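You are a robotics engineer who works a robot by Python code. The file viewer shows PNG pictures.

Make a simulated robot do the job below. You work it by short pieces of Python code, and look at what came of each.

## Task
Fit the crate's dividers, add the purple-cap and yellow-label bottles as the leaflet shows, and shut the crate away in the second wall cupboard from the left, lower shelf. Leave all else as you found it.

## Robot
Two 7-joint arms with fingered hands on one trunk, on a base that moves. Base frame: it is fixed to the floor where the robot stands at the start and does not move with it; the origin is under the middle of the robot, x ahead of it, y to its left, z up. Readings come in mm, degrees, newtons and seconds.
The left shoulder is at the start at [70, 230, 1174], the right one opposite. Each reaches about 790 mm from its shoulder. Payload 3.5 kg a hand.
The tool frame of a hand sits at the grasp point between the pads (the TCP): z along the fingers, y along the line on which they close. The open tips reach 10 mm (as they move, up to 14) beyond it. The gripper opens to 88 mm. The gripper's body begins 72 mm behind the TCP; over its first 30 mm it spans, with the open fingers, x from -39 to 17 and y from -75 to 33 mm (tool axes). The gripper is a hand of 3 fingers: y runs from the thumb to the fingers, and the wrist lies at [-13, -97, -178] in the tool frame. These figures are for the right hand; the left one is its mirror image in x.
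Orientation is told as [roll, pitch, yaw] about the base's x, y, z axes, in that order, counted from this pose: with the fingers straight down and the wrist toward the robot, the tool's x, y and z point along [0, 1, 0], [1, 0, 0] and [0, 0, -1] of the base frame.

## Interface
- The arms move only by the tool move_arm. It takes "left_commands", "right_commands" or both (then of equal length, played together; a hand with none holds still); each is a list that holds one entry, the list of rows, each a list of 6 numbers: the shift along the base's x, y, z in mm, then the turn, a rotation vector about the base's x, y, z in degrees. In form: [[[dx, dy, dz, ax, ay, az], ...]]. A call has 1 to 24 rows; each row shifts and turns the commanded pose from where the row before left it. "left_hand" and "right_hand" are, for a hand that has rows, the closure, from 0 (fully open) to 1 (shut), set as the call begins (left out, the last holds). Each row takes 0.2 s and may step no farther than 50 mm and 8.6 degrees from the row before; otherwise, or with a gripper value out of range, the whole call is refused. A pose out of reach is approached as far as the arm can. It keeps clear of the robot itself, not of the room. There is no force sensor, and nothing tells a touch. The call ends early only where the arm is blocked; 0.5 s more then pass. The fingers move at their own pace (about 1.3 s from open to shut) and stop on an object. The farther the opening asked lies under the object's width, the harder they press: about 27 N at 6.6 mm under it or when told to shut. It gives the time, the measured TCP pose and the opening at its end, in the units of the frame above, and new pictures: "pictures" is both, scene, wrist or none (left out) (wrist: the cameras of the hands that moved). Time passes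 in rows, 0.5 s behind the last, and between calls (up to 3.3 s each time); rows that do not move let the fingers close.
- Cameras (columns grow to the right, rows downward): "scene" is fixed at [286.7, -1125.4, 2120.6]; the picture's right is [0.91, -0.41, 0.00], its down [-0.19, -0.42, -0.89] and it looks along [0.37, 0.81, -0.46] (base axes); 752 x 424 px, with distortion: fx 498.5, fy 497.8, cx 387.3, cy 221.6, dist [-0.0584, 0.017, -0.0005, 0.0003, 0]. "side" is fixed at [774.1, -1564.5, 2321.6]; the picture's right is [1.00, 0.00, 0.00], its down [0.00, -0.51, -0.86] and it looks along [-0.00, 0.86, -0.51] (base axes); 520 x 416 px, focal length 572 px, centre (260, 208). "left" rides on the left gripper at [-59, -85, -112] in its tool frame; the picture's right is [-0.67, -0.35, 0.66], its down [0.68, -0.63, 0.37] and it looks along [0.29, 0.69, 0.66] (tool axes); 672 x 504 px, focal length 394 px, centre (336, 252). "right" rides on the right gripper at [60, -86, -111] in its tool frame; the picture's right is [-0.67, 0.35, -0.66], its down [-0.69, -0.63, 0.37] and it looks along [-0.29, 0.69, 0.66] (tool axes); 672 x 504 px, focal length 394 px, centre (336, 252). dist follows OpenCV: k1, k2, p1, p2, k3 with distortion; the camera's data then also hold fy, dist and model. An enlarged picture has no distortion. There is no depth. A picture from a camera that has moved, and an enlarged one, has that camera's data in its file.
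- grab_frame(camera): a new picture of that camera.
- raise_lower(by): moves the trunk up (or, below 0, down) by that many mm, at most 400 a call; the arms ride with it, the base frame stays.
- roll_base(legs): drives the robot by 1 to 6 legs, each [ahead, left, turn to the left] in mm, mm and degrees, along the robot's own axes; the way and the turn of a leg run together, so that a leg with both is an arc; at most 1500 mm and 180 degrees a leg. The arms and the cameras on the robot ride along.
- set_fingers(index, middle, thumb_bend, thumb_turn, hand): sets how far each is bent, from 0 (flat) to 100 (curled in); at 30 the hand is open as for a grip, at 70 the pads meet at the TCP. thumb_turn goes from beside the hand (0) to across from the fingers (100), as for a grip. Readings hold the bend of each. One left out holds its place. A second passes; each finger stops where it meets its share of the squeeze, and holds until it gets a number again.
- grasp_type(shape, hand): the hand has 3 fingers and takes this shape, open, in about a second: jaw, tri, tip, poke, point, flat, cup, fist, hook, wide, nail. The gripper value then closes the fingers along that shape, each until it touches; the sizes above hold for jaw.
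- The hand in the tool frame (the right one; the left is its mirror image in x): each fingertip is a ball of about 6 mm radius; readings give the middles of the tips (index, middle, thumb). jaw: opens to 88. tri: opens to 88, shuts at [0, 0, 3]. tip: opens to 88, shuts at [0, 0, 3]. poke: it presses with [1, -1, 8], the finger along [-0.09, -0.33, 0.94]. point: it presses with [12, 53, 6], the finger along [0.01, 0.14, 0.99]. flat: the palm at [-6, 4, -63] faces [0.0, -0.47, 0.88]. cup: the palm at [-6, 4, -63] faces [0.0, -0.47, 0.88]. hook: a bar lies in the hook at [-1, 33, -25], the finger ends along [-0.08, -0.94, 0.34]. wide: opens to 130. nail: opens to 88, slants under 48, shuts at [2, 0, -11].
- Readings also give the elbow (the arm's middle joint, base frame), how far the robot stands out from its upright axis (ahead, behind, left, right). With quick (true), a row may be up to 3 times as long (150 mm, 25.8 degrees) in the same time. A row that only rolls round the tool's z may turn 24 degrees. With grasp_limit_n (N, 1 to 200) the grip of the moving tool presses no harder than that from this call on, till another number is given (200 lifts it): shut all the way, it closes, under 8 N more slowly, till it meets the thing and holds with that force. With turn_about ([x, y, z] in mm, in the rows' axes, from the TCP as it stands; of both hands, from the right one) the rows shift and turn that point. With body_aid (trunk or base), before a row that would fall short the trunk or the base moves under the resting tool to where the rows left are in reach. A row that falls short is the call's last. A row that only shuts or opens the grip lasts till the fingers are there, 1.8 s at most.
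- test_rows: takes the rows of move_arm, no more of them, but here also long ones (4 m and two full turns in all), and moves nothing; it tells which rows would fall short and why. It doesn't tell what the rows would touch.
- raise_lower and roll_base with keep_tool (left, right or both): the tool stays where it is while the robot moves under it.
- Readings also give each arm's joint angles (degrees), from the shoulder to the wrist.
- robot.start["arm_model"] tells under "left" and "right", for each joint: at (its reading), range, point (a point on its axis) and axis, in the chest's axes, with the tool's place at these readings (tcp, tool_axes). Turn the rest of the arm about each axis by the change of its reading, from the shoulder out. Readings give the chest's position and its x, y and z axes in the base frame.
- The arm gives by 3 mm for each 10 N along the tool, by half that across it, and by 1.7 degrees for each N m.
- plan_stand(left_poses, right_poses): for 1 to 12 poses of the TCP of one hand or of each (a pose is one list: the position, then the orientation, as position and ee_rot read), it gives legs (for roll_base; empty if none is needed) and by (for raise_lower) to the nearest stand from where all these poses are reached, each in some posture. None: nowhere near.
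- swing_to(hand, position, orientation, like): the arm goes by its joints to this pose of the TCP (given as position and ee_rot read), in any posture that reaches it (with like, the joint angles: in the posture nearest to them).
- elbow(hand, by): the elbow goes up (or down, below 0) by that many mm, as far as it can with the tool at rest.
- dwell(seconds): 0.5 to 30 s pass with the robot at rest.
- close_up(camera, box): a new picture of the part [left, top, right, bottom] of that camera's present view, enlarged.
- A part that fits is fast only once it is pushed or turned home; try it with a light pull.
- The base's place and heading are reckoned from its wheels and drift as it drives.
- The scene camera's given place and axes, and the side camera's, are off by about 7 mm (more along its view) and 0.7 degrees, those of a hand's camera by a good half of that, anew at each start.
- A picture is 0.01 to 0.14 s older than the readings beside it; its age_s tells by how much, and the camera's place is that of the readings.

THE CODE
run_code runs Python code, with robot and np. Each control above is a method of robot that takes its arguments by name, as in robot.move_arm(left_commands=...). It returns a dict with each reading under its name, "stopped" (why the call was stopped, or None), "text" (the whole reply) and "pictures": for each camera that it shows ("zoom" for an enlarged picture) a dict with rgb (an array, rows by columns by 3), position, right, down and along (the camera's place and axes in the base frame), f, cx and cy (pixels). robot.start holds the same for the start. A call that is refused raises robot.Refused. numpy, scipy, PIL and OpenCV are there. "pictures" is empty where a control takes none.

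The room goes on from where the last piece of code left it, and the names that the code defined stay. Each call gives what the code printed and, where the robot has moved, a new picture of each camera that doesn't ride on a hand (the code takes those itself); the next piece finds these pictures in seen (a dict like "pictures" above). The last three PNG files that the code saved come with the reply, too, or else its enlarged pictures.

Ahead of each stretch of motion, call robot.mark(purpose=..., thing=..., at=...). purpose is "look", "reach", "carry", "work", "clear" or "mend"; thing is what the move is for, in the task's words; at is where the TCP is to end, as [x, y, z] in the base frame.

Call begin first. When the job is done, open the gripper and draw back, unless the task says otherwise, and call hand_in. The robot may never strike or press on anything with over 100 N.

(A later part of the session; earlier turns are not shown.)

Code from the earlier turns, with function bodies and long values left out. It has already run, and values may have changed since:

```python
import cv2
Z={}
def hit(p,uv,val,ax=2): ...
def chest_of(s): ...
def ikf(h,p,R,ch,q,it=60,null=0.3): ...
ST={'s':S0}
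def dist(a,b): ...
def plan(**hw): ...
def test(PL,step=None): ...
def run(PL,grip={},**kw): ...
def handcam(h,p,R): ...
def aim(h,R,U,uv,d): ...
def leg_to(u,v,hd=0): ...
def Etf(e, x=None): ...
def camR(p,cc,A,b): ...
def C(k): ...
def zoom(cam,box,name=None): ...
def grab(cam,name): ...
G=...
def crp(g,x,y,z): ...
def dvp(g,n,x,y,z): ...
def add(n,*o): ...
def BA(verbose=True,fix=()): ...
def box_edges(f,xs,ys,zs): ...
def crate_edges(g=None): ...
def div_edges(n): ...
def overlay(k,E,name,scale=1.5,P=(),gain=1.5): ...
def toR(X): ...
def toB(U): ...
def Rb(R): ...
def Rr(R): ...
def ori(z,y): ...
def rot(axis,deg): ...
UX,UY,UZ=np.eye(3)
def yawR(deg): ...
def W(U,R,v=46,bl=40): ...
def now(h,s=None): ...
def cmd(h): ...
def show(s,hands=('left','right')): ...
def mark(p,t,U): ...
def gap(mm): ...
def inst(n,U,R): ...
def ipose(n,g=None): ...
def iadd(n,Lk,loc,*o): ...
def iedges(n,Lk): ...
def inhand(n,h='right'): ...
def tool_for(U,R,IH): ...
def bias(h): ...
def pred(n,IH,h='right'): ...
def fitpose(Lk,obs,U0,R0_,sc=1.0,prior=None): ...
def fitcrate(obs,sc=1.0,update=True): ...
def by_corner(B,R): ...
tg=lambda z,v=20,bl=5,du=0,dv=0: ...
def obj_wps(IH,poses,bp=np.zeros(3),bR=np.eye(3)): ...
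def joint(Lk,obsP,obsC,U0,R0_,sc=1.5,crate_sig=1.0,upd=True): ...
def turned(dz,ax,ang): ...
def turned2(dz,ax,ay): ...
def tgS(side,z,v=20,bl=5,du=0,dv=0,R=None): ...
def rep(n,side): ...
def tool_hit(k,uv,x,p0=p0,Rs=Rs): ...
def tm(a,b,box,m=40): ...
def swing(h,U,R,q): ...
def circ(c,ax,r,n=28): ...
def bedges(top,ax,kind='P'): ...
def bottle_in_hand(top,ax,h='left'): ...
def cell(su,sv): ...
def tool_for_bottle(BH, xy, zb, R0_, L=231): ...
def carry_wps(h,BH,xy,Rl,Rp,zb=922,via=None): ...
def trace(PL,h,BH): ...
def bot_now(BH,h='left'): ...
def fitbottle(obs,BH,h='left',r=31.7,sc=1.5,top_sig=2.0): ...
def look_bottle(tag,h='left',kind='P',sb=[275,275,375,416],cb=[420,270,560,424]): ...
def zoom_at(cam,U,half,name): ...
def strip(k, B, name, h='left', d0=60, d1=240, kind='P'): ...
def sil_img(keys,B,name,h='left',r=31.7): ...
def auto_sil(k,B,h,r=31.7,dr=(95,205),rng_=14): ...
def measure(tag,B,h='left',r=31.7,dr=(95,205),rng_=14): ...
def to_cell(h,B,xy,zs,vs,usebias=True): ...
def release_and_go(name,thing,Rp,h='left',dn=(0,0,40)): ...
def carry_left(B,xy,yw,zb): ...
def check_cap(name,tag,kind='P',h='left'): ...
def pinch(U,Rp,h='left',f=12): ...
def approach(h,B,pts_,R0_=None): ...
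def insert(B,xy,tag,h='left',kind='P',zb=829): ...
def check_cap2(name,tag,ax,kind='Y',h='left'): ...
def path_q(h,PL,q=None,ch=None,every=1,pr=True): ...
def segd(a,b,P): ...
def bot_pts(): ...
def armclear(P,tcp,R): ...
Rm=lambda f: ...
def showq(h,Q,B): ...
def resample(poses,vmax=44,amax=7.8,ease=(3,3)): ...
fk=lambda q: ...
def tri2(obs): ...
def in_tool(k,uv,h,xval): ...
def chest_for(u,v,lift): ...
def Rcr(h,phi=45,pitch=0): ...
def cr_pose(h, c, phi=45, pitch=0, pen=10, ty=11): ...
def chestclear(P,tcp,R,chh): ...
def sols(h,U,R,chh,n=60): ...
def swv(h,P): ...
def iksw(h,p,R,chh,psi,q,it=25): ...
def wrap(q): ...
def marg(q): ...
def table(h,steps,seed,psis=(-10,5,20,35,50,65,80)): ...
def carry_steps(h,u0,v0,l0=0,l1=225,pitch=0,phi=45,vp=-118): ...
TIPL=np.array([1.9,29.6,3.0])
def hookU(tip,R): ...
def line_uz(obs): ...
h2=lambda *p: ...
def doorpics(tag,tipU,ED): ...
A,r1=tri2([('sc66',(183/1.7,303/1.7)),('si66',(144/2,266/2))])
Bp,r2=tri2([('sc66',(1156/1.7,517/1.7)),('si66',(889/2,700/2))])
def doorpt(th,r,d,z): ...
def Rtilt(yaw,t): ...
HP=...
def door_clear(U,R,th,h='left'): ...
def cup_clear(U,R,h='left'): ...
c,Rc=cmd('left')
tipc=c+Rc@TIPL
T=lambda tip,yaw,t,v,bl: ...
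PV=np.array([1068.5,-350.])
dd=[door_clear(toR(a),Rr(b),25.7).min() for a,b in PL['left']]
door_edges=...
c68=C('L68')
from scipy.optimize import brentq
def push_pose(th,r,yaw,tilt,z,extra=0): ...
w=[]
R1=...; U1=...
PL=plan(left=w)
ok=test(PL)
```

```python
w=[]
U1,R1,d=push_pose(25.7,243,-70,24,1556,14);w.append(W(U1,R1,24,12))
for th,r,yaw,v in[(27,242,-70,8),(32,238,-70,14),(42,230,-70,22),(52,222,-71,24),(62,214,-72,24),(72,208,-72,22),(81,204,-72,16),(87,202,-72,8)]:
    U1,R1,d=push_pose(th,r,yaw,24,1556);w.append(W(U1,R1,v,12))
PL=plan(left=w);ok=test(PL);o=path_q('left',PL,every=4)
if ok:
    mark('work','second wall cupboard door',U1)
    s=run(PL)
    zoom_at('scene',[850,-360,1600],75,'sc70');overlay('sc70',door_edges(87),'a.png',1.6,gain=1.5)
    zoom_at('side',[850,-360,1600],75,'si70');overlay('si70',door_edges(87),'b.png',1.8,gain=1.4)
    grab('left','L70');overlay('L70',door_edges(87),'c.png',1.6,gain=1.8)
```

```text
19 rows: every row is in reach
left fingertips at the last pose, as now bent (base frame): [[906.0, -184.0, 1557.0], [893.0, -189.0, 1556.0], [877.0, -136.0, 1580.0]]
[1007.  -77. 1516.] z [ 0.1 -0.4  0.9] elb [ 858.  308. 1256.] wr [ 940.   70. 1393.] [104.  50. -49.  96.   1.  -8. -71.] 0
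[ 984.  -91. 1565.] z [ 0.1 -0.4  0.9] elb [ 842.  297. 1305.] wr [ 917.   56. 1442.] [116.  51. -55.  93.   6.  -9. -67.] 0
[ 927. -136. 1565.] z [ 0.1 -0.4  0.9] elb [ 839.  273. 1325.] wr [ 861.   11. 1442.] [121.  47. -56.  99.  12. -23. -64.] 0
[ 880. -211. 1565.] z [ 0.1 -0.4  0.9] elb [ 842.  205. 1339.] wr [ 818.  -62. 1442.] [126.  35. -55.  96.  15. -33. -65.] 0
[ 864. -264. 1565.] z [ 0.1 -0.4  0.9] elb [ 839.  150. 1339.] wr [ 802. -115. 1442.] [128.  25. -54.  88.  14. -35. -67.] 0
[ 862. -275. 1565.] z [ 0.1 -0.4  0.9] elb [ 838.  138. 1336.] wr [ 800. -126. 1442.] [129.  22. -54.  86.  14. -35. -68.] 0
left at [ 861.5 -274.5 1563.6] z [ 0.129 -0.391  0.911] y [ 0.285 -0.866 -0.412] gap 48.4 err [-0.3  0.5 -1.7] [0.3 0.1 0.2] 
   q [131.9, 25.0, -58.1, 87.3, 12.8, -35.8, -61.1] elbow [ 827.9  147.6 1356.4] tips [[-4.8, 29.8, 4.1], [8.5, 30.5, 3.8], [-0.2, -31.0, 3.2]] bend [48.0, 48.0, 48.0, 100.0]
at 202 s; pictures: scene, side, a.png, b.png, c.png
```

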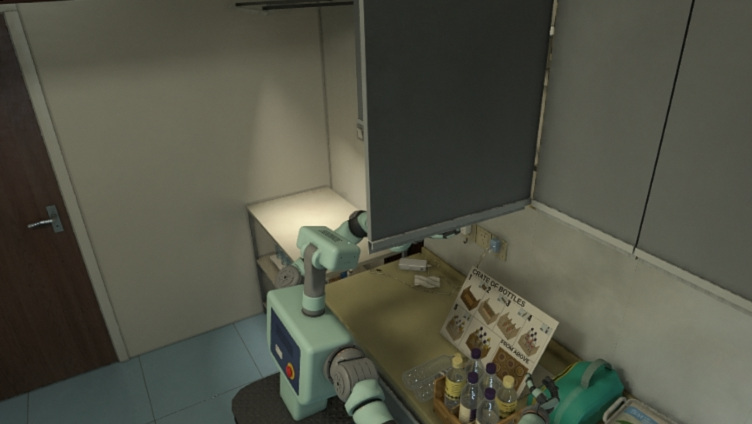

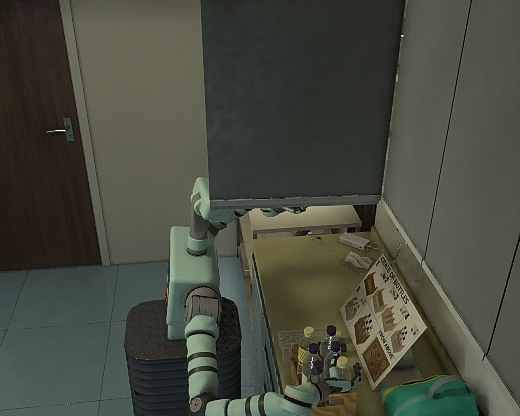

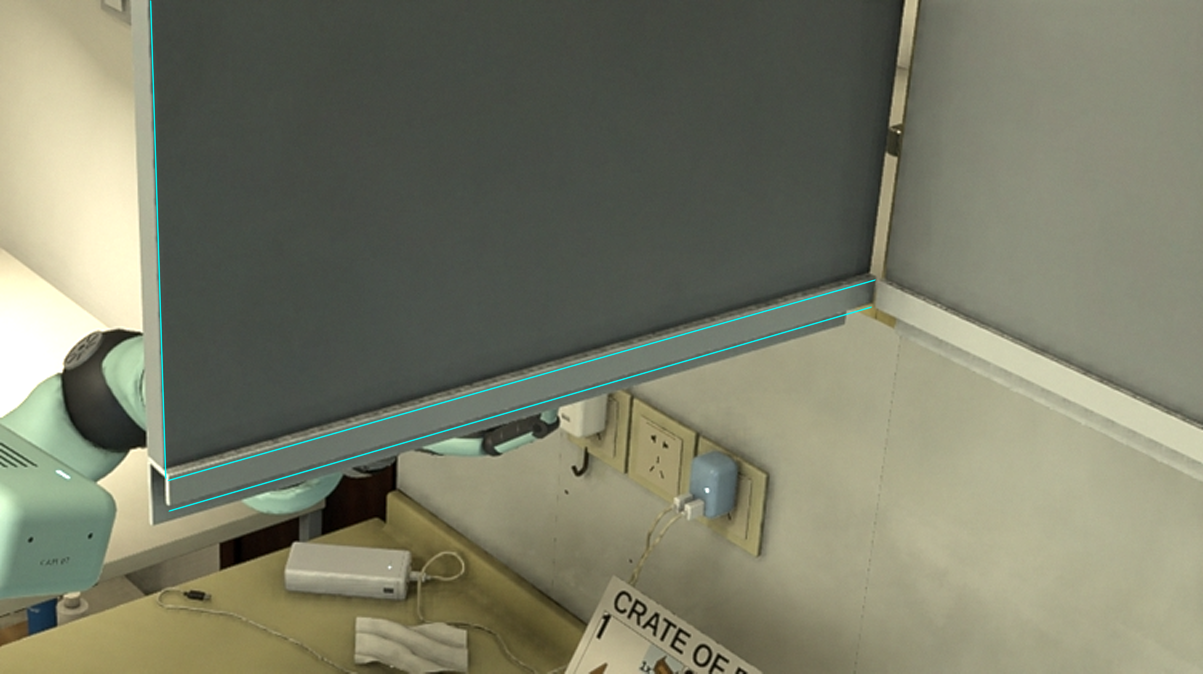

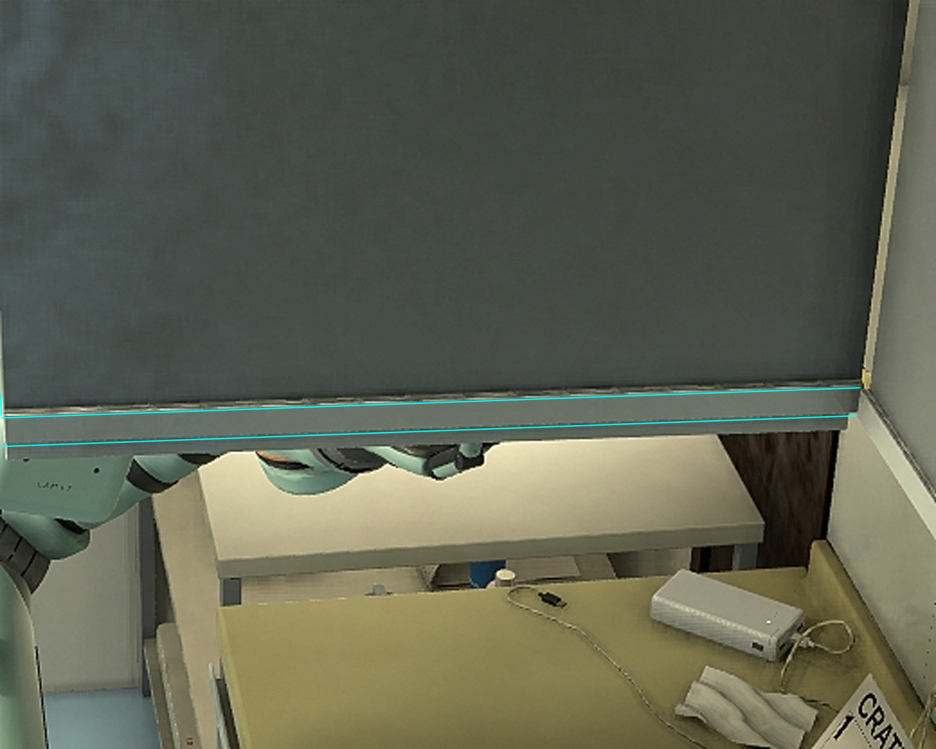

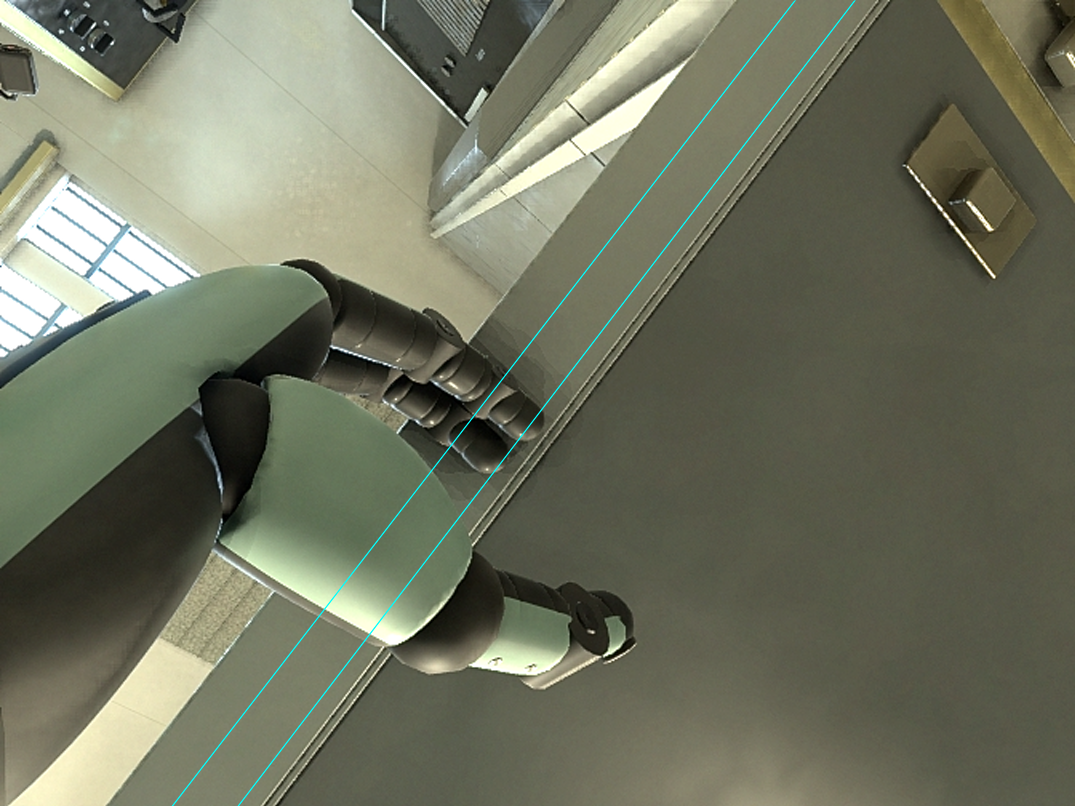

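```python
def doordist(X,th):
    t=np.radians(th);e=np.array([-np.sin(t),np.cos(t),0]);n=np.array([np.cos(t),np.sin(t),0]);Y=np.atleast_2d(X)-np.r_[PV,0];L=np.stack([Y@e,Y@n,Y[:,2]],1)
    return np.linalg.norm(np.maximum(np.maximum(np.array([0,-2,1534])-L,L-np.array([466,21,2300])),0),axis=1)
def armdoor(P,th):
    Pr=[toR(p) for p in P];f=lambda a,b,r:(doordist(np.array([a+(b-a)*t for t in np.linspace(0,1,12)]),th)-r).min()
    return min(f(Pr[1],Pr[3],55),f(Pr[3],Pr[5],50),f(Pr[5],Pr[6],50))
for u0,v0,vp in[(470,-60,-105),(470,-140,-105),(470,-230,-105)]:
    print('stand',u0,v0)
    for c,l in[([995,vp,1460],0),([995,vp,1600],140),([995,vp,1700],225),([1090,vp,1700],225),([1185,vp,1675],225)]:
        U,R=cr_pose('right',c);chh=chest_for(u0,v0,l);q=np.array([90,30,0,90,30,-110,140.]);row=[]
        for psi in(-10,5,20,35):
            q,e,P=iksw('right',toB(U),Rb(R),chh,psi,q,60);row.append('%4d/%4d/%4d m%3d c%3d'%(armdoor(P,90),armdoor(P,100),armdoor(P,108),marg(q),chestclear(P,toB(U),R,chh)) if e<1 else '  --  ')
        print(c,' | '.join(row))
```

```text
stand 470 -60
[995, -105, 1460]   49/  82/ 105 m 28 c 52 |   49/  82/ 105 m 23 c 73 |   49/  82/ 105 m 15 c 92 |   49/  82/ 105 m  9 c108
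[995, -105, 1600]   12/  57/  84 m 28 c 52 |    6/  50/  82 m 23 c 73 |   -9/  33/  64 m 15 c 92 |  -24/  14/  45 m  9 c108
[995, -105, 1700]   12/  57/  84 m 28 c 51 |   -3/  36/  67 m 24 c 71 |  -37/   2/  32 m 15 c 90 |  -50/ -28/   0 m  9 c107
[1090, -105, 1700]   12/  41/  55 m 33 c 53 |   -1/  32/  55 m 43 c 71 |  -30/   3/  30 m 34 c 86 |  -50/ -22/   3 m 27 c100
[1185, -105, 1675]   12/  24/  26 m 35 c 56 |    0/  24/  26 m 43 c 69 |  -18/   8/  26 m 49 c 81 |  -39/ -12/  10 m 42 c 91
stand 470 -140
[995, -105, 1460]   49/  82/ 105 m 25 c 37 |   49/  82/ 105 m 18 c 57 |   49/  82/ 105 m  8 c 75 |   49/  82/ 105 m  0 c 90
[995, -105, 1600]   10/  55/  84 m 25 c 37 |   -3/  40/  71 m 18 c 57 |  -19/  20/  50 m  8 c 75 |  -33/   1/  27 m  0 c 90
[995, -105, 1700]    5/  49/  80 m 26 c 36 |  -25/  13/  44 m 19 c 55 |  -50/ -20/   6 m  8 c 73 |  -50/ -49/ -28 m  1 c 88
[1090, -105, 1700]    2/  38/  55 m 27 c 38 |  -24/   9/  36 m 36 c 55 |  -46/ -19/   7 m 28 c 70 |  -50/ -44/ -22 m 20 c 82
[1185, -105, 1675]   -2/  24/  26 m 28 c 40 |  -20/   7/  26 m 36 c 53 |  -37/ -14/   8 m 42 c 64 |  -50/ -34/ -10 m 34 c 73
stand 470 -230
[995, -105, 1460]   49/  82/ 105 m 17 c 20 |   49/  82/ 105 m 15 c 37 |   49/  82/ 105 m  3 c 52 |   49/  82/ 105 m -5 c 66
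[995, -105, 1600]   -1/  43/  77 m 17 c 20 |  -15/  26/  58 m 15 c 37 |  -28/   7/  34 m  3 c 52 |  -40/ -13/  11 m -5 c 66
[995, -105, 1700]  -21/  20/  54 m 18 c 19 |  -45/ -11/  18 m 15 c 36 |  -50/ -40/ -18 m  4 c 51 |  -50/ -50/ -48 m -4 c 65
[1090, -105, 1700]  -27/   9/  38 m 20 c 20 |  -45/ -16/  11 m 29 c 35 |  -50/ -40/ -18 m 22 c 48 |  -50/ -50/ -45 m 14 c 59
[1185, -105, 1675]  -34/  -2/  21 m 22 c 22 |  -47/ -19/   5 m 28 c 32 |  -50/ -35/ -13 m 35 c 41 |  -50/ -49/ -32 m 28 c 48
at 202 s; pictures: none, as the robot has not moved
```

```python
tips0=np.array(ST['s']['left_fingertips'])
for th in[92,97,102,106]:
    U1,R1,d=push_pose(th,200,-72+(th-87)*0.4,24,1557)
    mark('work','second wall cupboard door',U1)
    s=run(plan(left=[W(U1,R1,9)]))
    dt=np.array(s['left_fingertips'])-tips0;err=now('left')[0]-cmd('left')[0]
    print(th,dt.round(1).tolist(),err)
    if s['stopped'] or min(dt[0,1],dt[1,1])<-2.0 or err[1]>3.2: break
zoom_at('scene',[850,-400,1600],75,'sc71');overlay('sc71',door_edges(th),'a.png',1.6,gain=1.5)
zoom_at('side',[850,-400,1600],75,'si71');overlay('si71',door_edges(th),'b.png',1.8,gain=1.4)
grab('left','L71');overlay('L71',[],'c.png',1.6,gain=1.8)
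```

```text
left at [ 860.6 -292.3 1566.5] z [ 0.145 -0.38   0.914] y [ 0.306 -0.861 -0.407] gap 48.4 err [1.1 0.8 0.2] [-0.2  0.4 -0.2] 
   q [133.7, 21.6, -58.5, 83.5, 13.2, -37.7, -60.9] elbow [ 823.4  130.4 1356.5] tips [[-4.8, 29.8, 4.1], [8.5, 30.5, 3.8], [-0.2, -31.0, 3.2]] bend [48.0, 49.0, 48.0, 100.0]
92 [[0.0, 0.0, 0.0], [0.0, 0.0, 0.0], [0.0, 0.0, 0.0]] [1.1 0.8 0.2]
left at [ 856.8 -309.5 1564.6] z [ 0.155 -0.376  0.914] y [ 0.336 -0.849 -0.407] gap 48.4 err [ 0.1  1.7 -1.7] [-0.1  0.3 -0.3] 
   q [135.8, 18.2, -59.2, 79.8, 13.9, -40.0, -61.1] elbow [ 814.4  113.6 1359.2] tips [[-4.8, 29.8, 4.1], [8.5, 30.5, 3.8], [-0.2, -31.0, 3.2]] bend [48.0, 49.0, 48.0, 100.0]
97 [[0.0, 0.0, 0.0], [0.0, 0.0, 0.0], [0.0, 0.0, 0.0]] [ 0.1  1.7 -1.7]
left at [ 856.4 -326.4 1564.3] z [ 0.169 -0.377  0.911] y [ 0.365 -0.835 -0.413] gap 46.6 err [ 0.8  3.2 -2. ] [ 0.3  0.3 -0.3] 
   q [138.0, 14.7, -60.1, 75.4, 15.0, -41.1, -61.6] elbow [ 805.6   93.7 1360.1] tips [[-4.8, 29.8, 4.1], [9.0, 27.1, 2.9], [-0.2, -31.0, 3.2]] bend [48.0, 51.0, 48.0, 100.0]
102 [[0.0, 0.0, 0.0], [0.5, -3.4, -0.9], [0.0, 0.0, 0.0]] [ 0.8  3.2 -2. ]
at 206 s; pictures: scene, side, a.png, b.png, c.png
```

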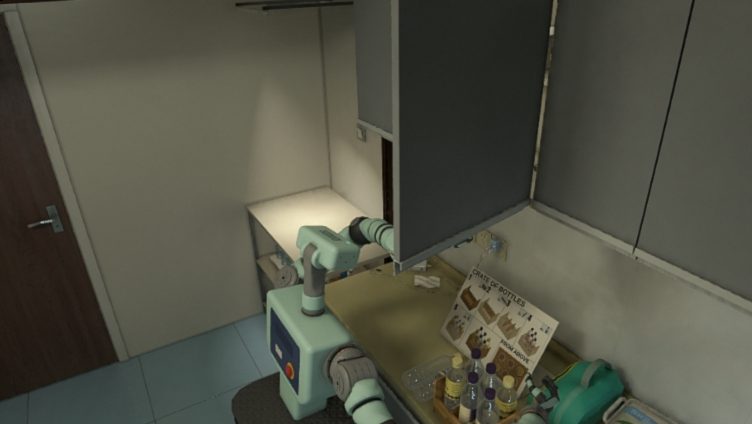

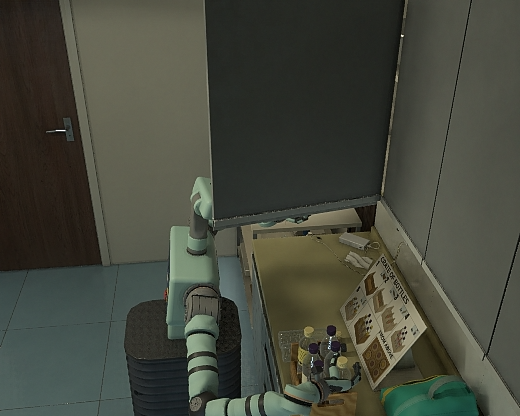

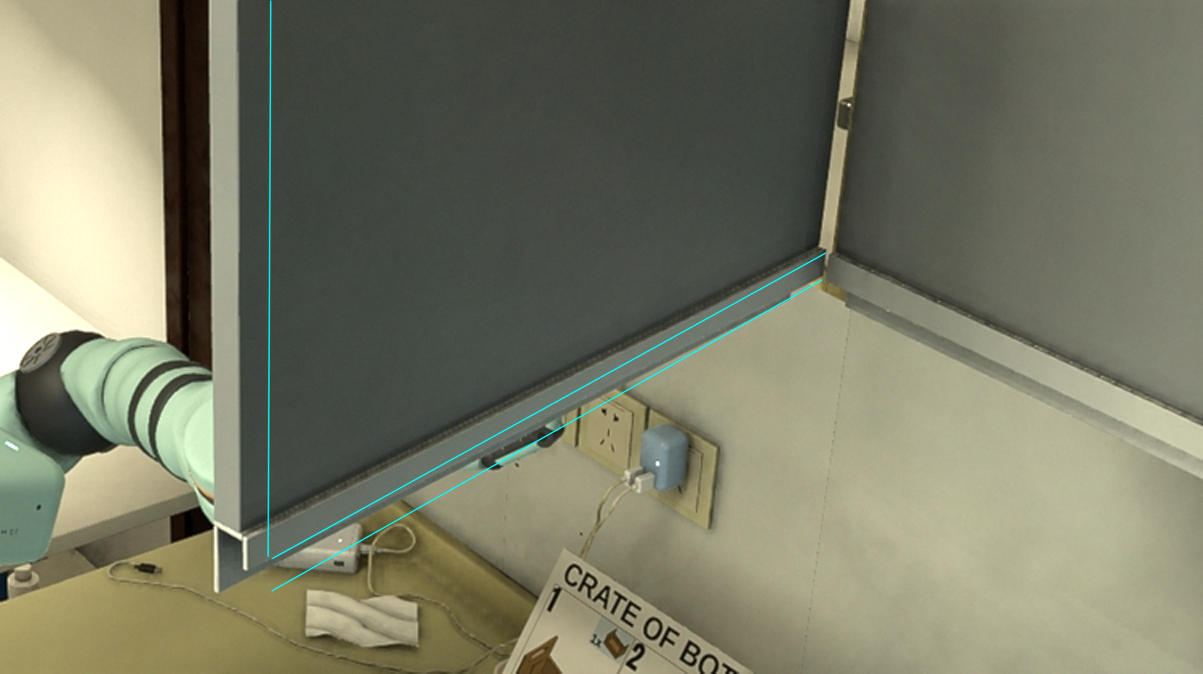

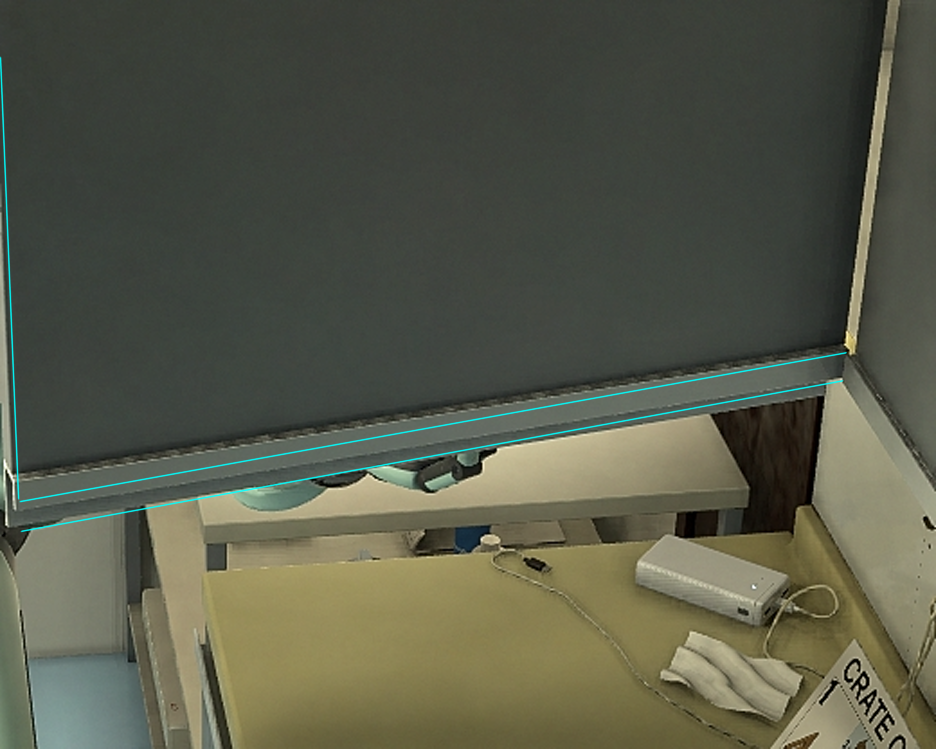

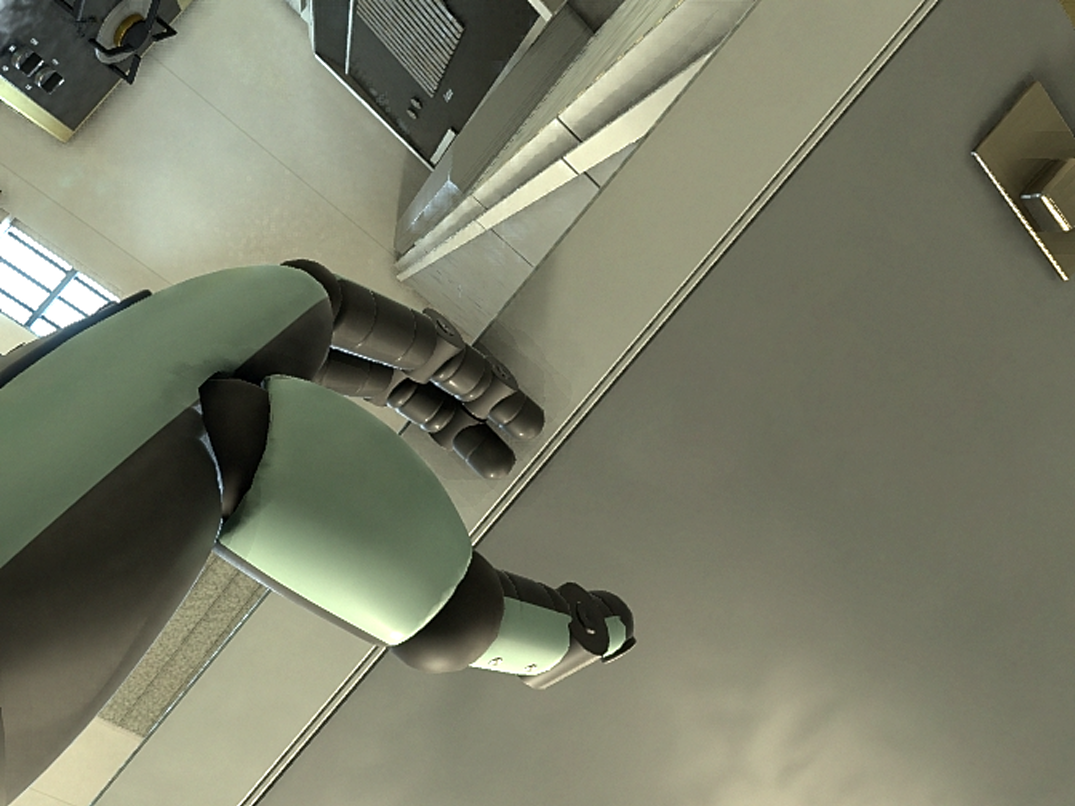

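```python
A,r1=tri2([('sc71',(246/1.6,537/1.6)),('si71',(13/1.8,478/1.8))]);DTH=np.degrees(np.arctan2(PV[0]-A[0],A[1]-PV[1]));print(A,r1,DTH)
poly=(np.array([(0,370),(150,290),(285,258),(330,280),(440,310),(545,420),(510,470),(440,450),(470,550),(630,600),(635,650),(530,690),(390,650),(220,545),(0,790)])/1.6).astype(np.int32)
mask=np.zeros((504,672),np.uint8);cv2.fillPoly(mask,[poly],1)
GP=np.array([[u,v,z] for u in np.linspace(1100,1390,6) for v in np.linspace(-320,85,8) for z in(1556,1600)])
cr_,cd_,ca_=np.array([-.67,-.35,.66]),np.array([.68,-.63,.37]),np.array([.29,.69,.66])
def vis(U,R):
    L=(GP-(U+R@[-59,-85,-112]))@R;d=L@ca_;x=336+394*(L@cr_)/d;y=252+394*(L@cd_)/d
    ok=(d>0)&(x>=0)&(x<672)&(y>=0)&(y<504);return np.mean([o and not mask[int(b),int(a)] for o,a,b in zip(ok,x,y)])
c,Rc=cmd('left');chh=chest_of(ST['s']);qn=np.array(ST['s']['left_joint angles']);res=[]
for yaw in(-60,-45,-30,-15):
  for tilt in(24,35,45,55):
    for U in([900,-150,1620],[920,-100,1640],[940,-50,1650],[900,-150,1660],[960,-100,1620]):
        R=Rtilt(yaw,tilt);U=np.array(U,float);v_=vis(U,R)
        if v_>.85:
            q,e,P=ikf('left',toB(U),Rb(R),chh,qn,it=30);res.append((round(v_,2),yaw,tilt,U,q.round(),round(e),(U+R@[-59,-85,-112]).round()))
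for r in sorted(res,key=lambda r:-r[0])[:25]: print(r)
```

```text
[ 611.7 -430.  1576.9] [0.0, 0.0] 99.93068815949336
(np.float64(0.88), -15, 55, array([ 920., -100., 1640.]), array([ 151.,   31.,  -52.,   66.,   89., -106.,  -92.]), 0, array([ 800.,   -7., 1645.]))
(np.float64(0.85), -15, 55, array([ 900., -150., 1620.]), array([ 153.,   24.,  -52.,   64.,   87., -109.,  -86.]), 0, array([ 780.,  -57., 1625.]))
(np.float64(0.85), -15, 55, array([ 960., -100., 1620.]), array([ 148.,   32.,  -55.,   68.,   85., -100.,  -93.]), 0, array([ 840.,   -7., 1625.]))
at 206 s; pictures: none, as the robot has not moved
```

```python
DTH=100.
Rk=Rtilt(-15,55);Uk=np.array([925,-105,1637.])
PL=plan(left=[W(c+[-4,30,0],Rc,24,20),W(Uk,Rk,44)]);ok=test(PL)
print([round(door_clear(toR(a),Rr(b),DTH).min()) for a,b in PL['left']])
if ok:
    mark('look','second wall cupboard, lower shelf',Uk)
    s=run(PL)
    grab('left','L72')
    CE=[(np.array(a,float),np.array(b,float)) for a,b in[((1091.5,98.6,1553),(1091.5,-334,1553)),((1091.5,98.6,1553),(1400,98.6,1553)),((1091.5,-334,1553),(1400,-334,1553)),((1400,98.6,1553),(1400,-334,1553)),((1091.5,98.6,1553),(1091.5,98.6,1860)),((1091.5,-334,1553),(1091.5,-334,1860)),((1112,-334,1856),(1112,98.6,1856))]]
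    CE=[(a+(b-a)*t,a+(b-a)*(t+.1)) for a,b in CE for t in np.arange(0,1,.2)]
    overlay('L72',CE,'a.png',2,gain=1.6)
```

```text
10 rows: every row is in reach
left fingertips at the last pose, as now bent (base frame): [[950.0, 19.0, 1614.0], [946.0, 5.0, 1616.0], [914.0, 19.0, 1664.0]]
[3, 30, 55, 80, 106, 131, 157, 184, 210, 222]
left at [ 924.4 -103.2 1637.3] z [ 0.794 -0.21   0.571] y [ 0.552 -0.145 -0.821] gap 47.6 err [-0.6  1.8  0.3] [0.1 0.2 0.2] 
   q [157.3, 34.2, -64.4, 66.1, 95.1, -97.5, -92.1] elbow [ 721.2  171.6 1446.8] tips [[-4.8, 29.8, 4.1], [8.9, 29.9, 3.8], [-0.2, -31.0, 3.2]] bend [48.0, 48.0, 48.0, 100.0]
at 208 s; pictures: scene, side, a.png
```

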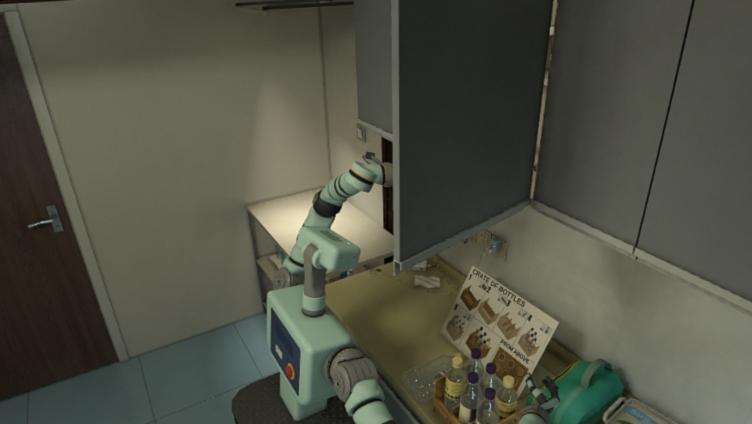

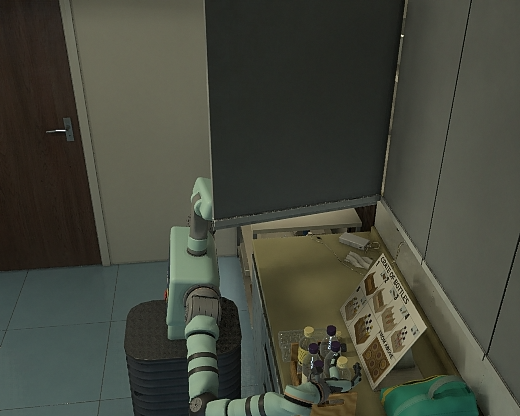

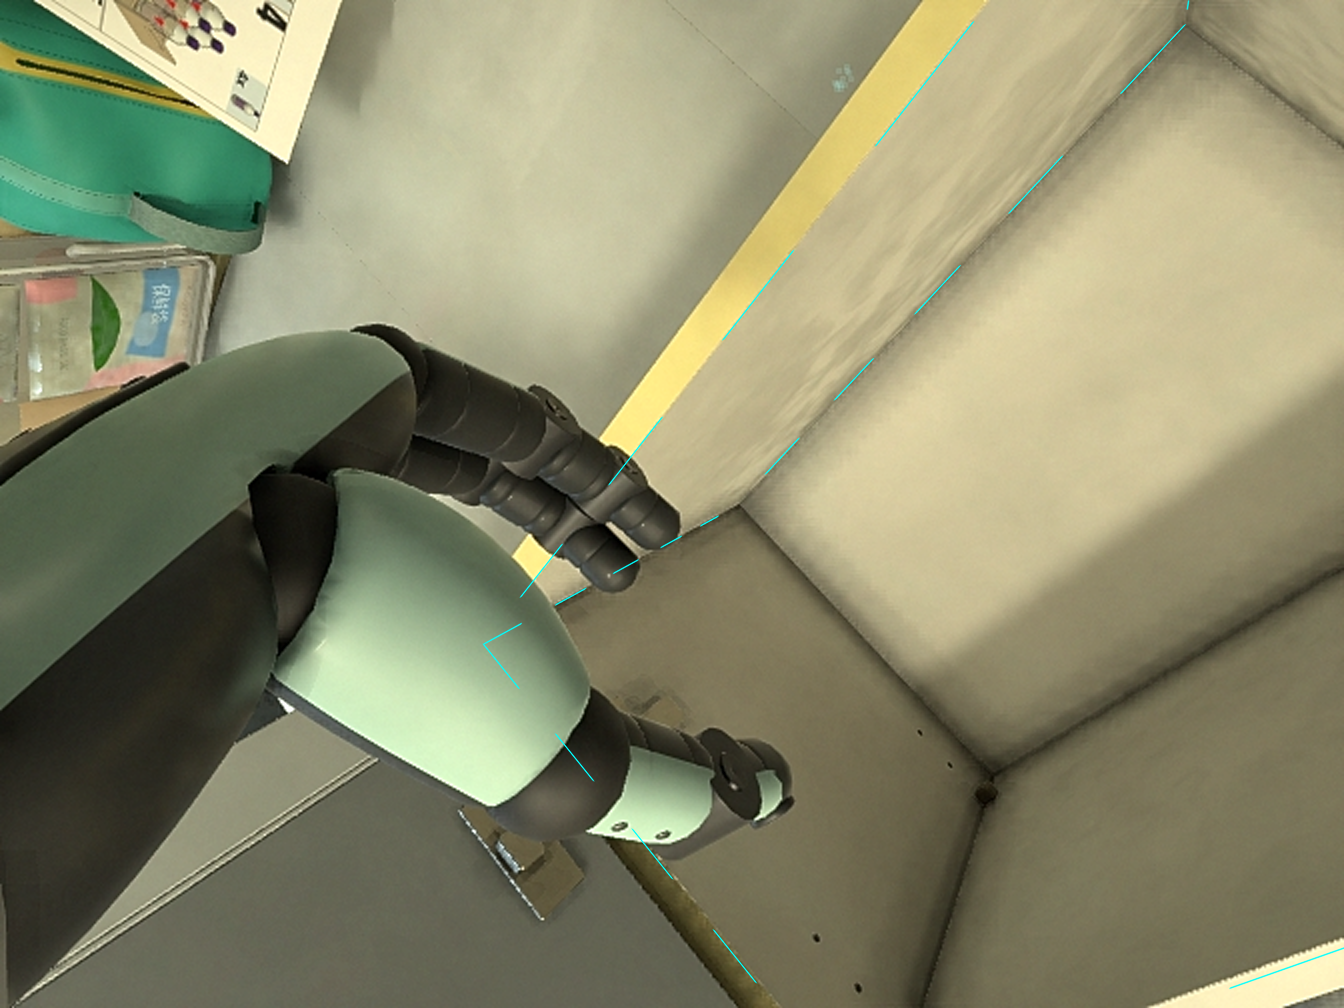

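```python
c58=C('si58');vv=crp(G,0,-G['b'],0)[1];print(G)
for nm,p in[('top l',(335,688)),('top r',(540,670)),('bot l',(330,747)),('bot r',(535,729)),('end l',(306,722)),('end r',(563,697)),('wall top r',(686,622)),('wall top mid',(450,646))]:
    print(nm,hit(c58,np.array(p)/2,vv,1))
print(hit(C('L72'),np.array((995,775))/2,1400,0),hit(C('L72'),np.array((1344,570))/2,1400,0),hit(C('L72'),np.array((925,1005))/2,-334,1),hit(C('L72'),np.array((1250,975))/2,1853,2))
zoom_at('side',[941,-482,920],26,'si73');overlay('si73',crate_edges(),'a.png',2,gain=1.4)
print([k for k in Z if k[0] in 'LRh'][-60:])
```

```text
{'cu': 941.397825641482, 'cv': -362.58568670014193, 'cyaw': -0.2369325853761978, 'z0': np.float64(821.2884143454239), 'a': np.float64(80.73465864606862), 'b': np.float64(119.64030275887269), 'te': np.float64(6.26602475648506), 'ai': np.float64(71.5978753117999), 'bi': np.float64(108.64695172224485), 'He': np.float64(137.96487888855506), 'Hs': np.float64(64.20221226303651), 'hf': np.float64(7.38552962865), 'vg': np.float64(36.70013381886189), 'Lu': np.float64(963.0242768377243), 'Lv': np.float64(-625.3582381805381), 'Lyaw': np.float64(0.7214104829836777), 'Ltilt': np.float64(0.018562493049024388), 'Au': np.float64(961.6760282521326), 'Av': np.float64(-529.760206614906), 'Ayaw': np.float64(0.233134931849394), 'Atilt': np.float64(-0.5126725843498673), 'Bu': np.float64(962.291851331581), 'Bv': np.float64(-577.9600455892431), 'Byaw': np.float64(0.3653951517125896), 'Btilt': np.float64(0.21489032827543364), 'zd': np.float64(833.6610976349916), 'LL': np.float64(110.93011096033644), 'SL': np.float64(74.79684937351699), 'H': np.float64(75.88717487639698), 't': np.float64(2.178443268123638), 'sw': np.float64(3.575973556328612), 'sd': np.float64(38.40055421782957), 'P5_u': np.float64(938.9899978771803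), 'P5_v': np.float64(-368.2670384394317), 'P5_z': np.float64(975.8975498328801), 'P5_a': np.float64(2.6558969503286054), 'P5_b': np.float64(4.899218786906054), 'P5_c': np.float64(84.77676776902308), 'P6_u': 944.4220880181194, 'P6_v': -361.83080100686624, 'P6_z': 966.0254106322762, 'P6_a': 0.1251128024781048, 'P6_b': -0.04767708870143278, 'P6_c': 90.40214770651107, 'P7_u': 933.63954547339, 'P7_v': -376.27599183332427, 'P7_z': 968.7731985398204, 'P7_a': 19.642398403163142, 'P7_b': 15.660336297965445, 'P7_c': 147.45824063665037, 'P8_u': 944.594264283204, 'P8_v': -359.3093954487657, 'P8_z': 968.9573873027002, 'P8_a': -0.6488339723426078, 'P8_b': -0.8720438382807721, 'P8_c': 94.60982488909514, 'P9_u': 946.5886475060511, 'P9_v': -391.6300486799197, 'P9_z': 901.0650735714196, 'P9_a': -28.148851605674825, 'P9_b': 27.622638273958188, 'P9_c': 82.90968153210956, 'P10_u': 942.4099912747183, 'P10_v': -360.0595465107616, 'P10_z': 964.6146786009901, 'P10_a': 4.084174181278108, 'P10_b': -1.0545966814404442, 'P10_c': 87.9310964753574, 'P11_u': 943.7117561571354, 'P11_v': -362.50973852065727, 'P11_z': 889.9598362587844, 'P11_a': 1.19417042028863, 'P11_b': 0.6741428811990744, 'P11_c': 89.91050700118569, 'P12_u': 943.5685020445766, 'P12_v': -363.45379043489754, 'P12_z': 874.387646650065, 'P12_a': 0.06419197631528507, 'P12_b': -0.03907915781432057, 'P12_c': 90.47933195762171, 'P13_u': 944.7494047087031, 'P13_v': -362.6444169252341, 'P13_z': 828.673943974074, 'P13_a': 0.0, 'P13_b': 0.0, 'P13_c': 90.09484800016524, 'Q0_u': 962.291851331581, 'Q0_v': -577.6600455892432, 'Q0_z': 833.6610976349916, 'Q0_a': 0.0, 'Q0_b': 0.0, 'Q0_c': 0.36539515171258957, 'Q1_u': 938.7333840476532, 'Q1_v': -396.11602387919044, 'Q1_z': 906.3941989388494, 'Q1_a': 3.14375079518764, 'Q1_b': 4.171395498920773, 'Q1_c': -4.324971623742183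, 'Q2_u': 940.5774295760407, 'Q2_v': -399.9218574503842, 'Q2_z': 890.1305143602709, 'Q2_a': -0.2342855770062323, 'Q2_b': 0.40717793035267985, 'Q2_c': -0.0577907383607516, 'Q3_u': 941.0965136286627, 'Q3_v': -399.1046186739604, 'Q3_z': 828.673943974074, 'Q3_a': 0.0, 'Q3_b': 0.0, 'Q3_c': -0.2208059857321296, 'Q4_u': 961.6760282521326, 'Q4_v': -529.760206614906, 'Q4_z': 833.6610976349916, 'Q4_a': 0.0, 'Q4_b': 0.0, 'Q4_c': 0.233134931849394, 'Q5_u': 933.1142104064593, 'Q5_v': -314.8140833334539, 'Q5_z': 905.9583582049236, 'Q5_a': 8.068704689251318, 'Q5_b': 6.126485418798052, 'Q5_c': 0.20252422410022913, 'Q6_u': 934.3122558095007, 'Q6_v': -325.90329818031285, 'Q6_z': 886.8734605991475, 'Q6_a': -1.2169866252935095, 'Q6_b': 5.850643449139721, 'Q6_c': 1.2419292865361455, 'Q7_u': 942.1006557800183, 'Q7_v': -326.13651444310375, 'Q7_z': 889.4301520743024, 'Q7_a': -0.1573536629459183, 'Q7_b': 0.25301438578189966, 'Q7_c': 0.04211499530738635}
top l [ 907.7 -482.2  944.9]
top r [ 975.4 -482.2  943.4]
bot l [ 907.7 -482.2  917.4]
bot r [ 975.9 -482.2  915.7]
end l [ 899.  -482.2  930.4]
end r [ 984.1 -482.2  929.6]
wall top r [1022.4 -482.2  958.8]
wall top mid [ 944.6 -482.2  959. ]
[1400.  -325.9 1848.7] [1400.   -55.4 1851.6] [1173.5 -334.  1854.3] [1110.5 -150.7 1853. ]
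['L0', 'R0', 'L1', 'R1', 'L2', 'R2', 'R3', 'R4', 'R5', 'L5', 'R7', 'R8', 'R9', 'R10', 'R11', 'R13', 'R14', 'R15', 'R16', 'R19', 'R20', 'R20b', 'R25', 'L27', 'L28', 'L29', 'L33', 'h38', 'h42', 'h46', 'h47', 'h53', 'L53', 'L54a', 'L54b', 'h55', 'R57', 'R58', 'R59', 'L60', 'L61', 'L63', 'L64', 'L68', 'L69', 'L70', 'L71', 'L72']
at 208 s; pictures: a.png
```

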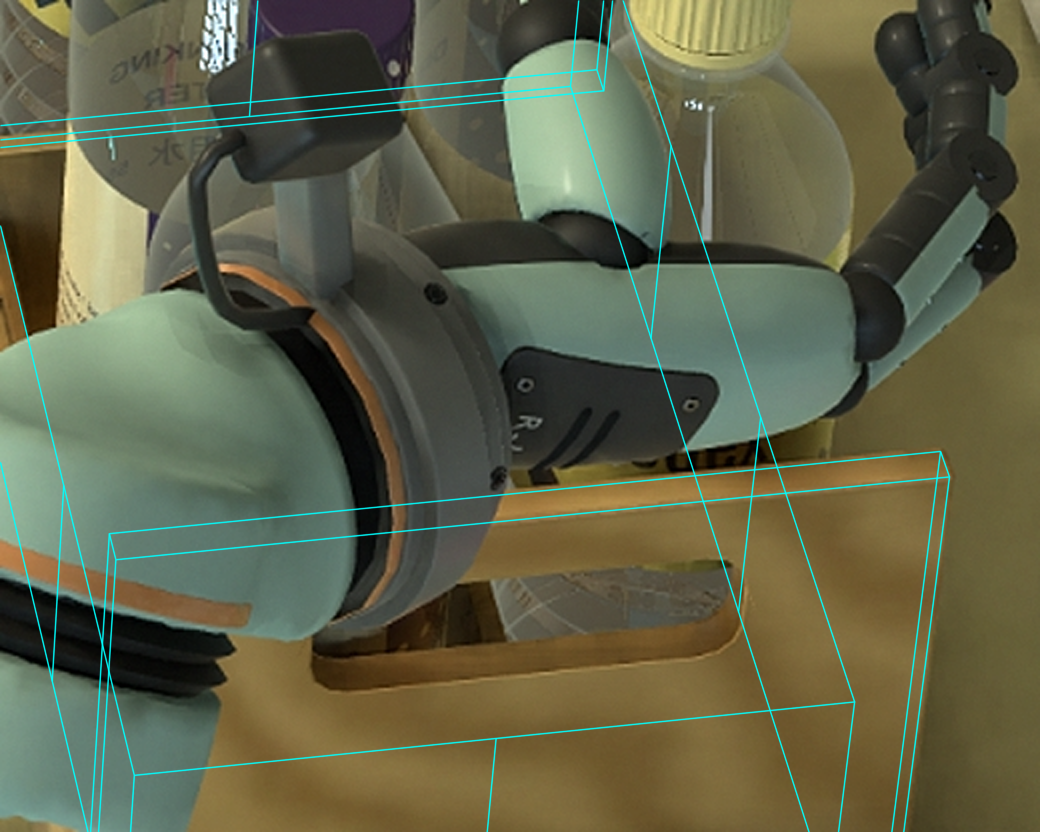

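```python
def table2(h,steps,seed,psis=(-10,5,20,35,50)):
    qs=np.array(seed,float)
    for nm,U,R,chh in steps:
        row=[];qs,e,P=iksw(h,toB(U),Rb(R),chh,25,qs,60)
        for psi in psis:
            q,e,P=iksw(h,toB(U),Rb(R),chh,psi,qs,40);w=wrap(q)
            row.append('      --                ' if e>1 else 'q6%5d q7%5d m%3d c%3d d%3d'%(w[5],w[6],marg(q),chestclear(P,toB(U),R,chh),min(999,armdoor(P,100))))
        print('%-6s'%nm,' |'.join(row),wrap(qs).round())
def steps2(h,uA,vA,uB,vB,vp=-105,l=225):
    pts=[([941,-362.6,1150],uA,vA,0),([941,-362.6,936],uA,vA,0),([975,-362,1030],uA,vA,0),([1020,vA+vp-vB,1140],uA,vA,0),([1020+uB-uA,vp,1300],uB,vB,0),([980,vp,1470],uB,vB,0),([980,vp,1470+l],uB,vB,l),([1090,vp,1470+l],uB,vB,l),([1190,vp,1672],uB,vB,l)]
    return [(str(c[2]),*cr_pose(h,c),chest_for(u,v,l_)) for c,u,v,l_ in pts]
for args in[(460,-320,480,10)]:
  for h,sd in(('right',[20,45,0,130,10,-70,130]),('left',[50,14,-30,114,10,-85,140])):
    print(h,args);table2(h,steps2(h,*args),sd)
```

```text
right (460, -320, 480, 10)
1150   q6  -93 q7  107 m -3 c 16 d353 |q6  -93 q7  122 m -3 c 52 d353 |q6  -93 q7  137 m -3 c 83 d353 |q6  -93 q7  152 m -4 c112 d353 |q6  -93 q7  167 m -4 c115 d353 [ 31.  23.  -8. 148.  28. -93. 143.]
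936    q6  -30 q7   64 m 11 c -9 d365 |q6  -26 q7   95 m 16 c 48 d365 |q6  -30 q7  129 m 16 c 81 d365 |q6  -38 q7  155 m 16 c107 d364 |q6  -49 q7  175 m -3 c128 d364 [ -2.  19. -19. 127. -21. -32. 139.]
1030   q6  -53 q7   86 m 10 c-11 d364 |q6  -52 q7  105 m 10 c 52 d364 |q6  -53 q7  125 m 10 c 82 d364 |q6  -57 q7  145 m  9 c108 d363 |q6  -63 q7  164 m  7 c131 d363 [ 13.  20. -14. 134.   3. -55. 132.]
1140   q6  -82 q7   97 m 12 c 42 d359 |q6  -77 q7  110 m 13 c 71 d360 |q6  -72 q7  123 m 13 c 99 d361 |q6  -67 q7  137 m 13 c125 d361 |q6  -64 q7  152 m 13 c147 d361 [ 30.  28.   5. 131.  35. -71. 128.]
1300   q6 -115 q7  116 m 18 c 62 d207 |q6 -110 q7  127 m 19 c 84 d207 |q6 -104 q7  136 m 19 c107 d207 |q6  -96 q7  145 m 19 c127 d207 |q6  -87 q7  153 m 18 c145 d207 [  59.   34.   10.  125.   57. -102.  140.]
1470   q6 -148 q7  140 m 15 c 63 d 79 |q6 -143 q7  150 m 20 c 85 d 79 |q6 -133 q7  155 m 16 c104 d 79 |q6 -121 q7  158 m 13 c122 d 79 |q6 -109 q7  160 m 11 c136 d 79 [  91.   43.    9.  111.   80. -130.  156.]
1695   q6 -148 q7  140 m 15 c 63 d 60 |q6 -143 q7  150 m 20 c 85 d 56 |q6 -133 q7  155 m 16 c104 d 23 |q6 -121 q7  158 m 13 c122 d -6 |q6 -109 q7  160 m 11 c136 d-31 [  91.   43.    9.  111.   80. -130.  156.]
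1695   q6 -111 q7  114 m 39 c 66 d 41 |q6 -108 q7  124 m 47 c 84 d 41 |q6 -102 q7  131 m 40 c100 d 25 |q6  -95 q7  138 m 33 c114 d -1 |q6  -86 q7  143 m 28 c126 d-22 [  91.   40.    4.   91.   60. -101.  134.]
1672   q6  -83 q7  100 m 41 c 69 d 23 |q6  -81 q7  108 m 49 c 82 d 23 |q6  -77 q7  115 m 56 c 94 d 23 |q6  -71 q7  122 m 49 c105 d  8 |q6  -65 q7  128 m 43 c113 d -8 [ 94.  37.  -1.  68.  49. -76. 118.]
left (460, -320, 480, 10)
1150   q6  -84 q7  111 m  2 c-16 d371 |q6  -92 q7  128 m  2 c 25 d371 |q6  -99 q7  144 m  2 c 54 d371 |q6 -105 q7  161 m  1 c 80 d371 |q6 -111 q7  178 m -6 c100 d371 [  39.   12.  -27.  142.   11. -102.  150.]
936    q6  -22 q7   77 m  3 c-50 d467 |q6  -27 q7  113 m 15 c-18 d467 |q6  -36 q7  139 m 21 c 23 d467 |q6  -48 q7  157 m 14 c 60 d467 |q6  -61 q7  173 m -1 c 89 d466 [  3.   8. -31. 122. -36. -41. 146.]
1030   q6  -46 q7   94 m  3 c-50 d466 |q6  -52 q7  115 m 15 c  1 d466 |q6  -59 q7  133 m 15 c 54 d466 |q6  -67 q7  151 m 15 c 77 d465 |q6  -76 q7  167 m  4 c 97 d464 [ 19.   9. -28. 129. -13. -62. 140.]
1140   q6  -67 q7  113 m  0 c-20 d355 |q6  -75 q7  129 m 12 c 12 d355 |q6  -83 q7  144 m 23 c 38 d355 |q6  -90 q7  159 m 12 c 62 d355 |q6  -97 q7  174 m -2 c 81 d355 [ 47.   5. -29. 118.  -1. -86. 150.]
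1300   q6 -100 q7  128 m  8 c 12 d417 |q6 -106 q7  143 m 20 c 36 d417 |q6 -111 q7  158 m 13 c 57 d417 |q6 -113 q7  171 m  0 c 75 d417 |q6 -112 q7 -175 m -3 c 88 d417 [  77.   13.  -23.  113.   29. -112.  163.]
1470   q6 -130 q7  148 m 18 c 18 d368 |q6 -133 q7  163 m  8 c 35 d368 |q6 -133 q7  174 m -2 c 51 d368 |q6 -128 q7 -176 m -4 c 66 d368 |q6 -120 q7 -170 m  1 c 79 d368 [ 108.   21.  -20.  101.   60. -132.  178.]
1695   q6 -130 q7  148 m 18 c 18 d362 |q6 -133 q7  163 m  8 c 35 d362 |q6 -133 q7  174 m -2 c 51 d362 |q6 -128 q7 -176 m -4 c 66 d362 |q6 -120 q7 -170 m  1 c 79 d362 [ 108.   21.  -20.  101.   60. -132.  178.]
1695   q6  -98 q7  130 m 19 c 20 d343 |q6 -100 q7  141 m 28 c 35 d343 |q6 -101 q7  151 m 20 c 49 d343 |q6  -99 q7  159 m 12 c 60 d343 |q6  -94 q7  167 m  4 c 70 d343 [ 106.   18.  -17.   80.   39. -101.  154.]
1672   q6  -70 q7  120 m 22 c 22 d328 |q6  -72 q7  128 m 28 c 32 d328 |q6  -72 q7  137 m 34 c 42 d328 |q6  -71 q7  144 m 27 c 50 d328 |q6  -69 q7  151 m 20 c 57 d328 [108.  14. -14.  55.  25. -73. 140.]
at 208 s; pictures: none, as the robot has not moved
```

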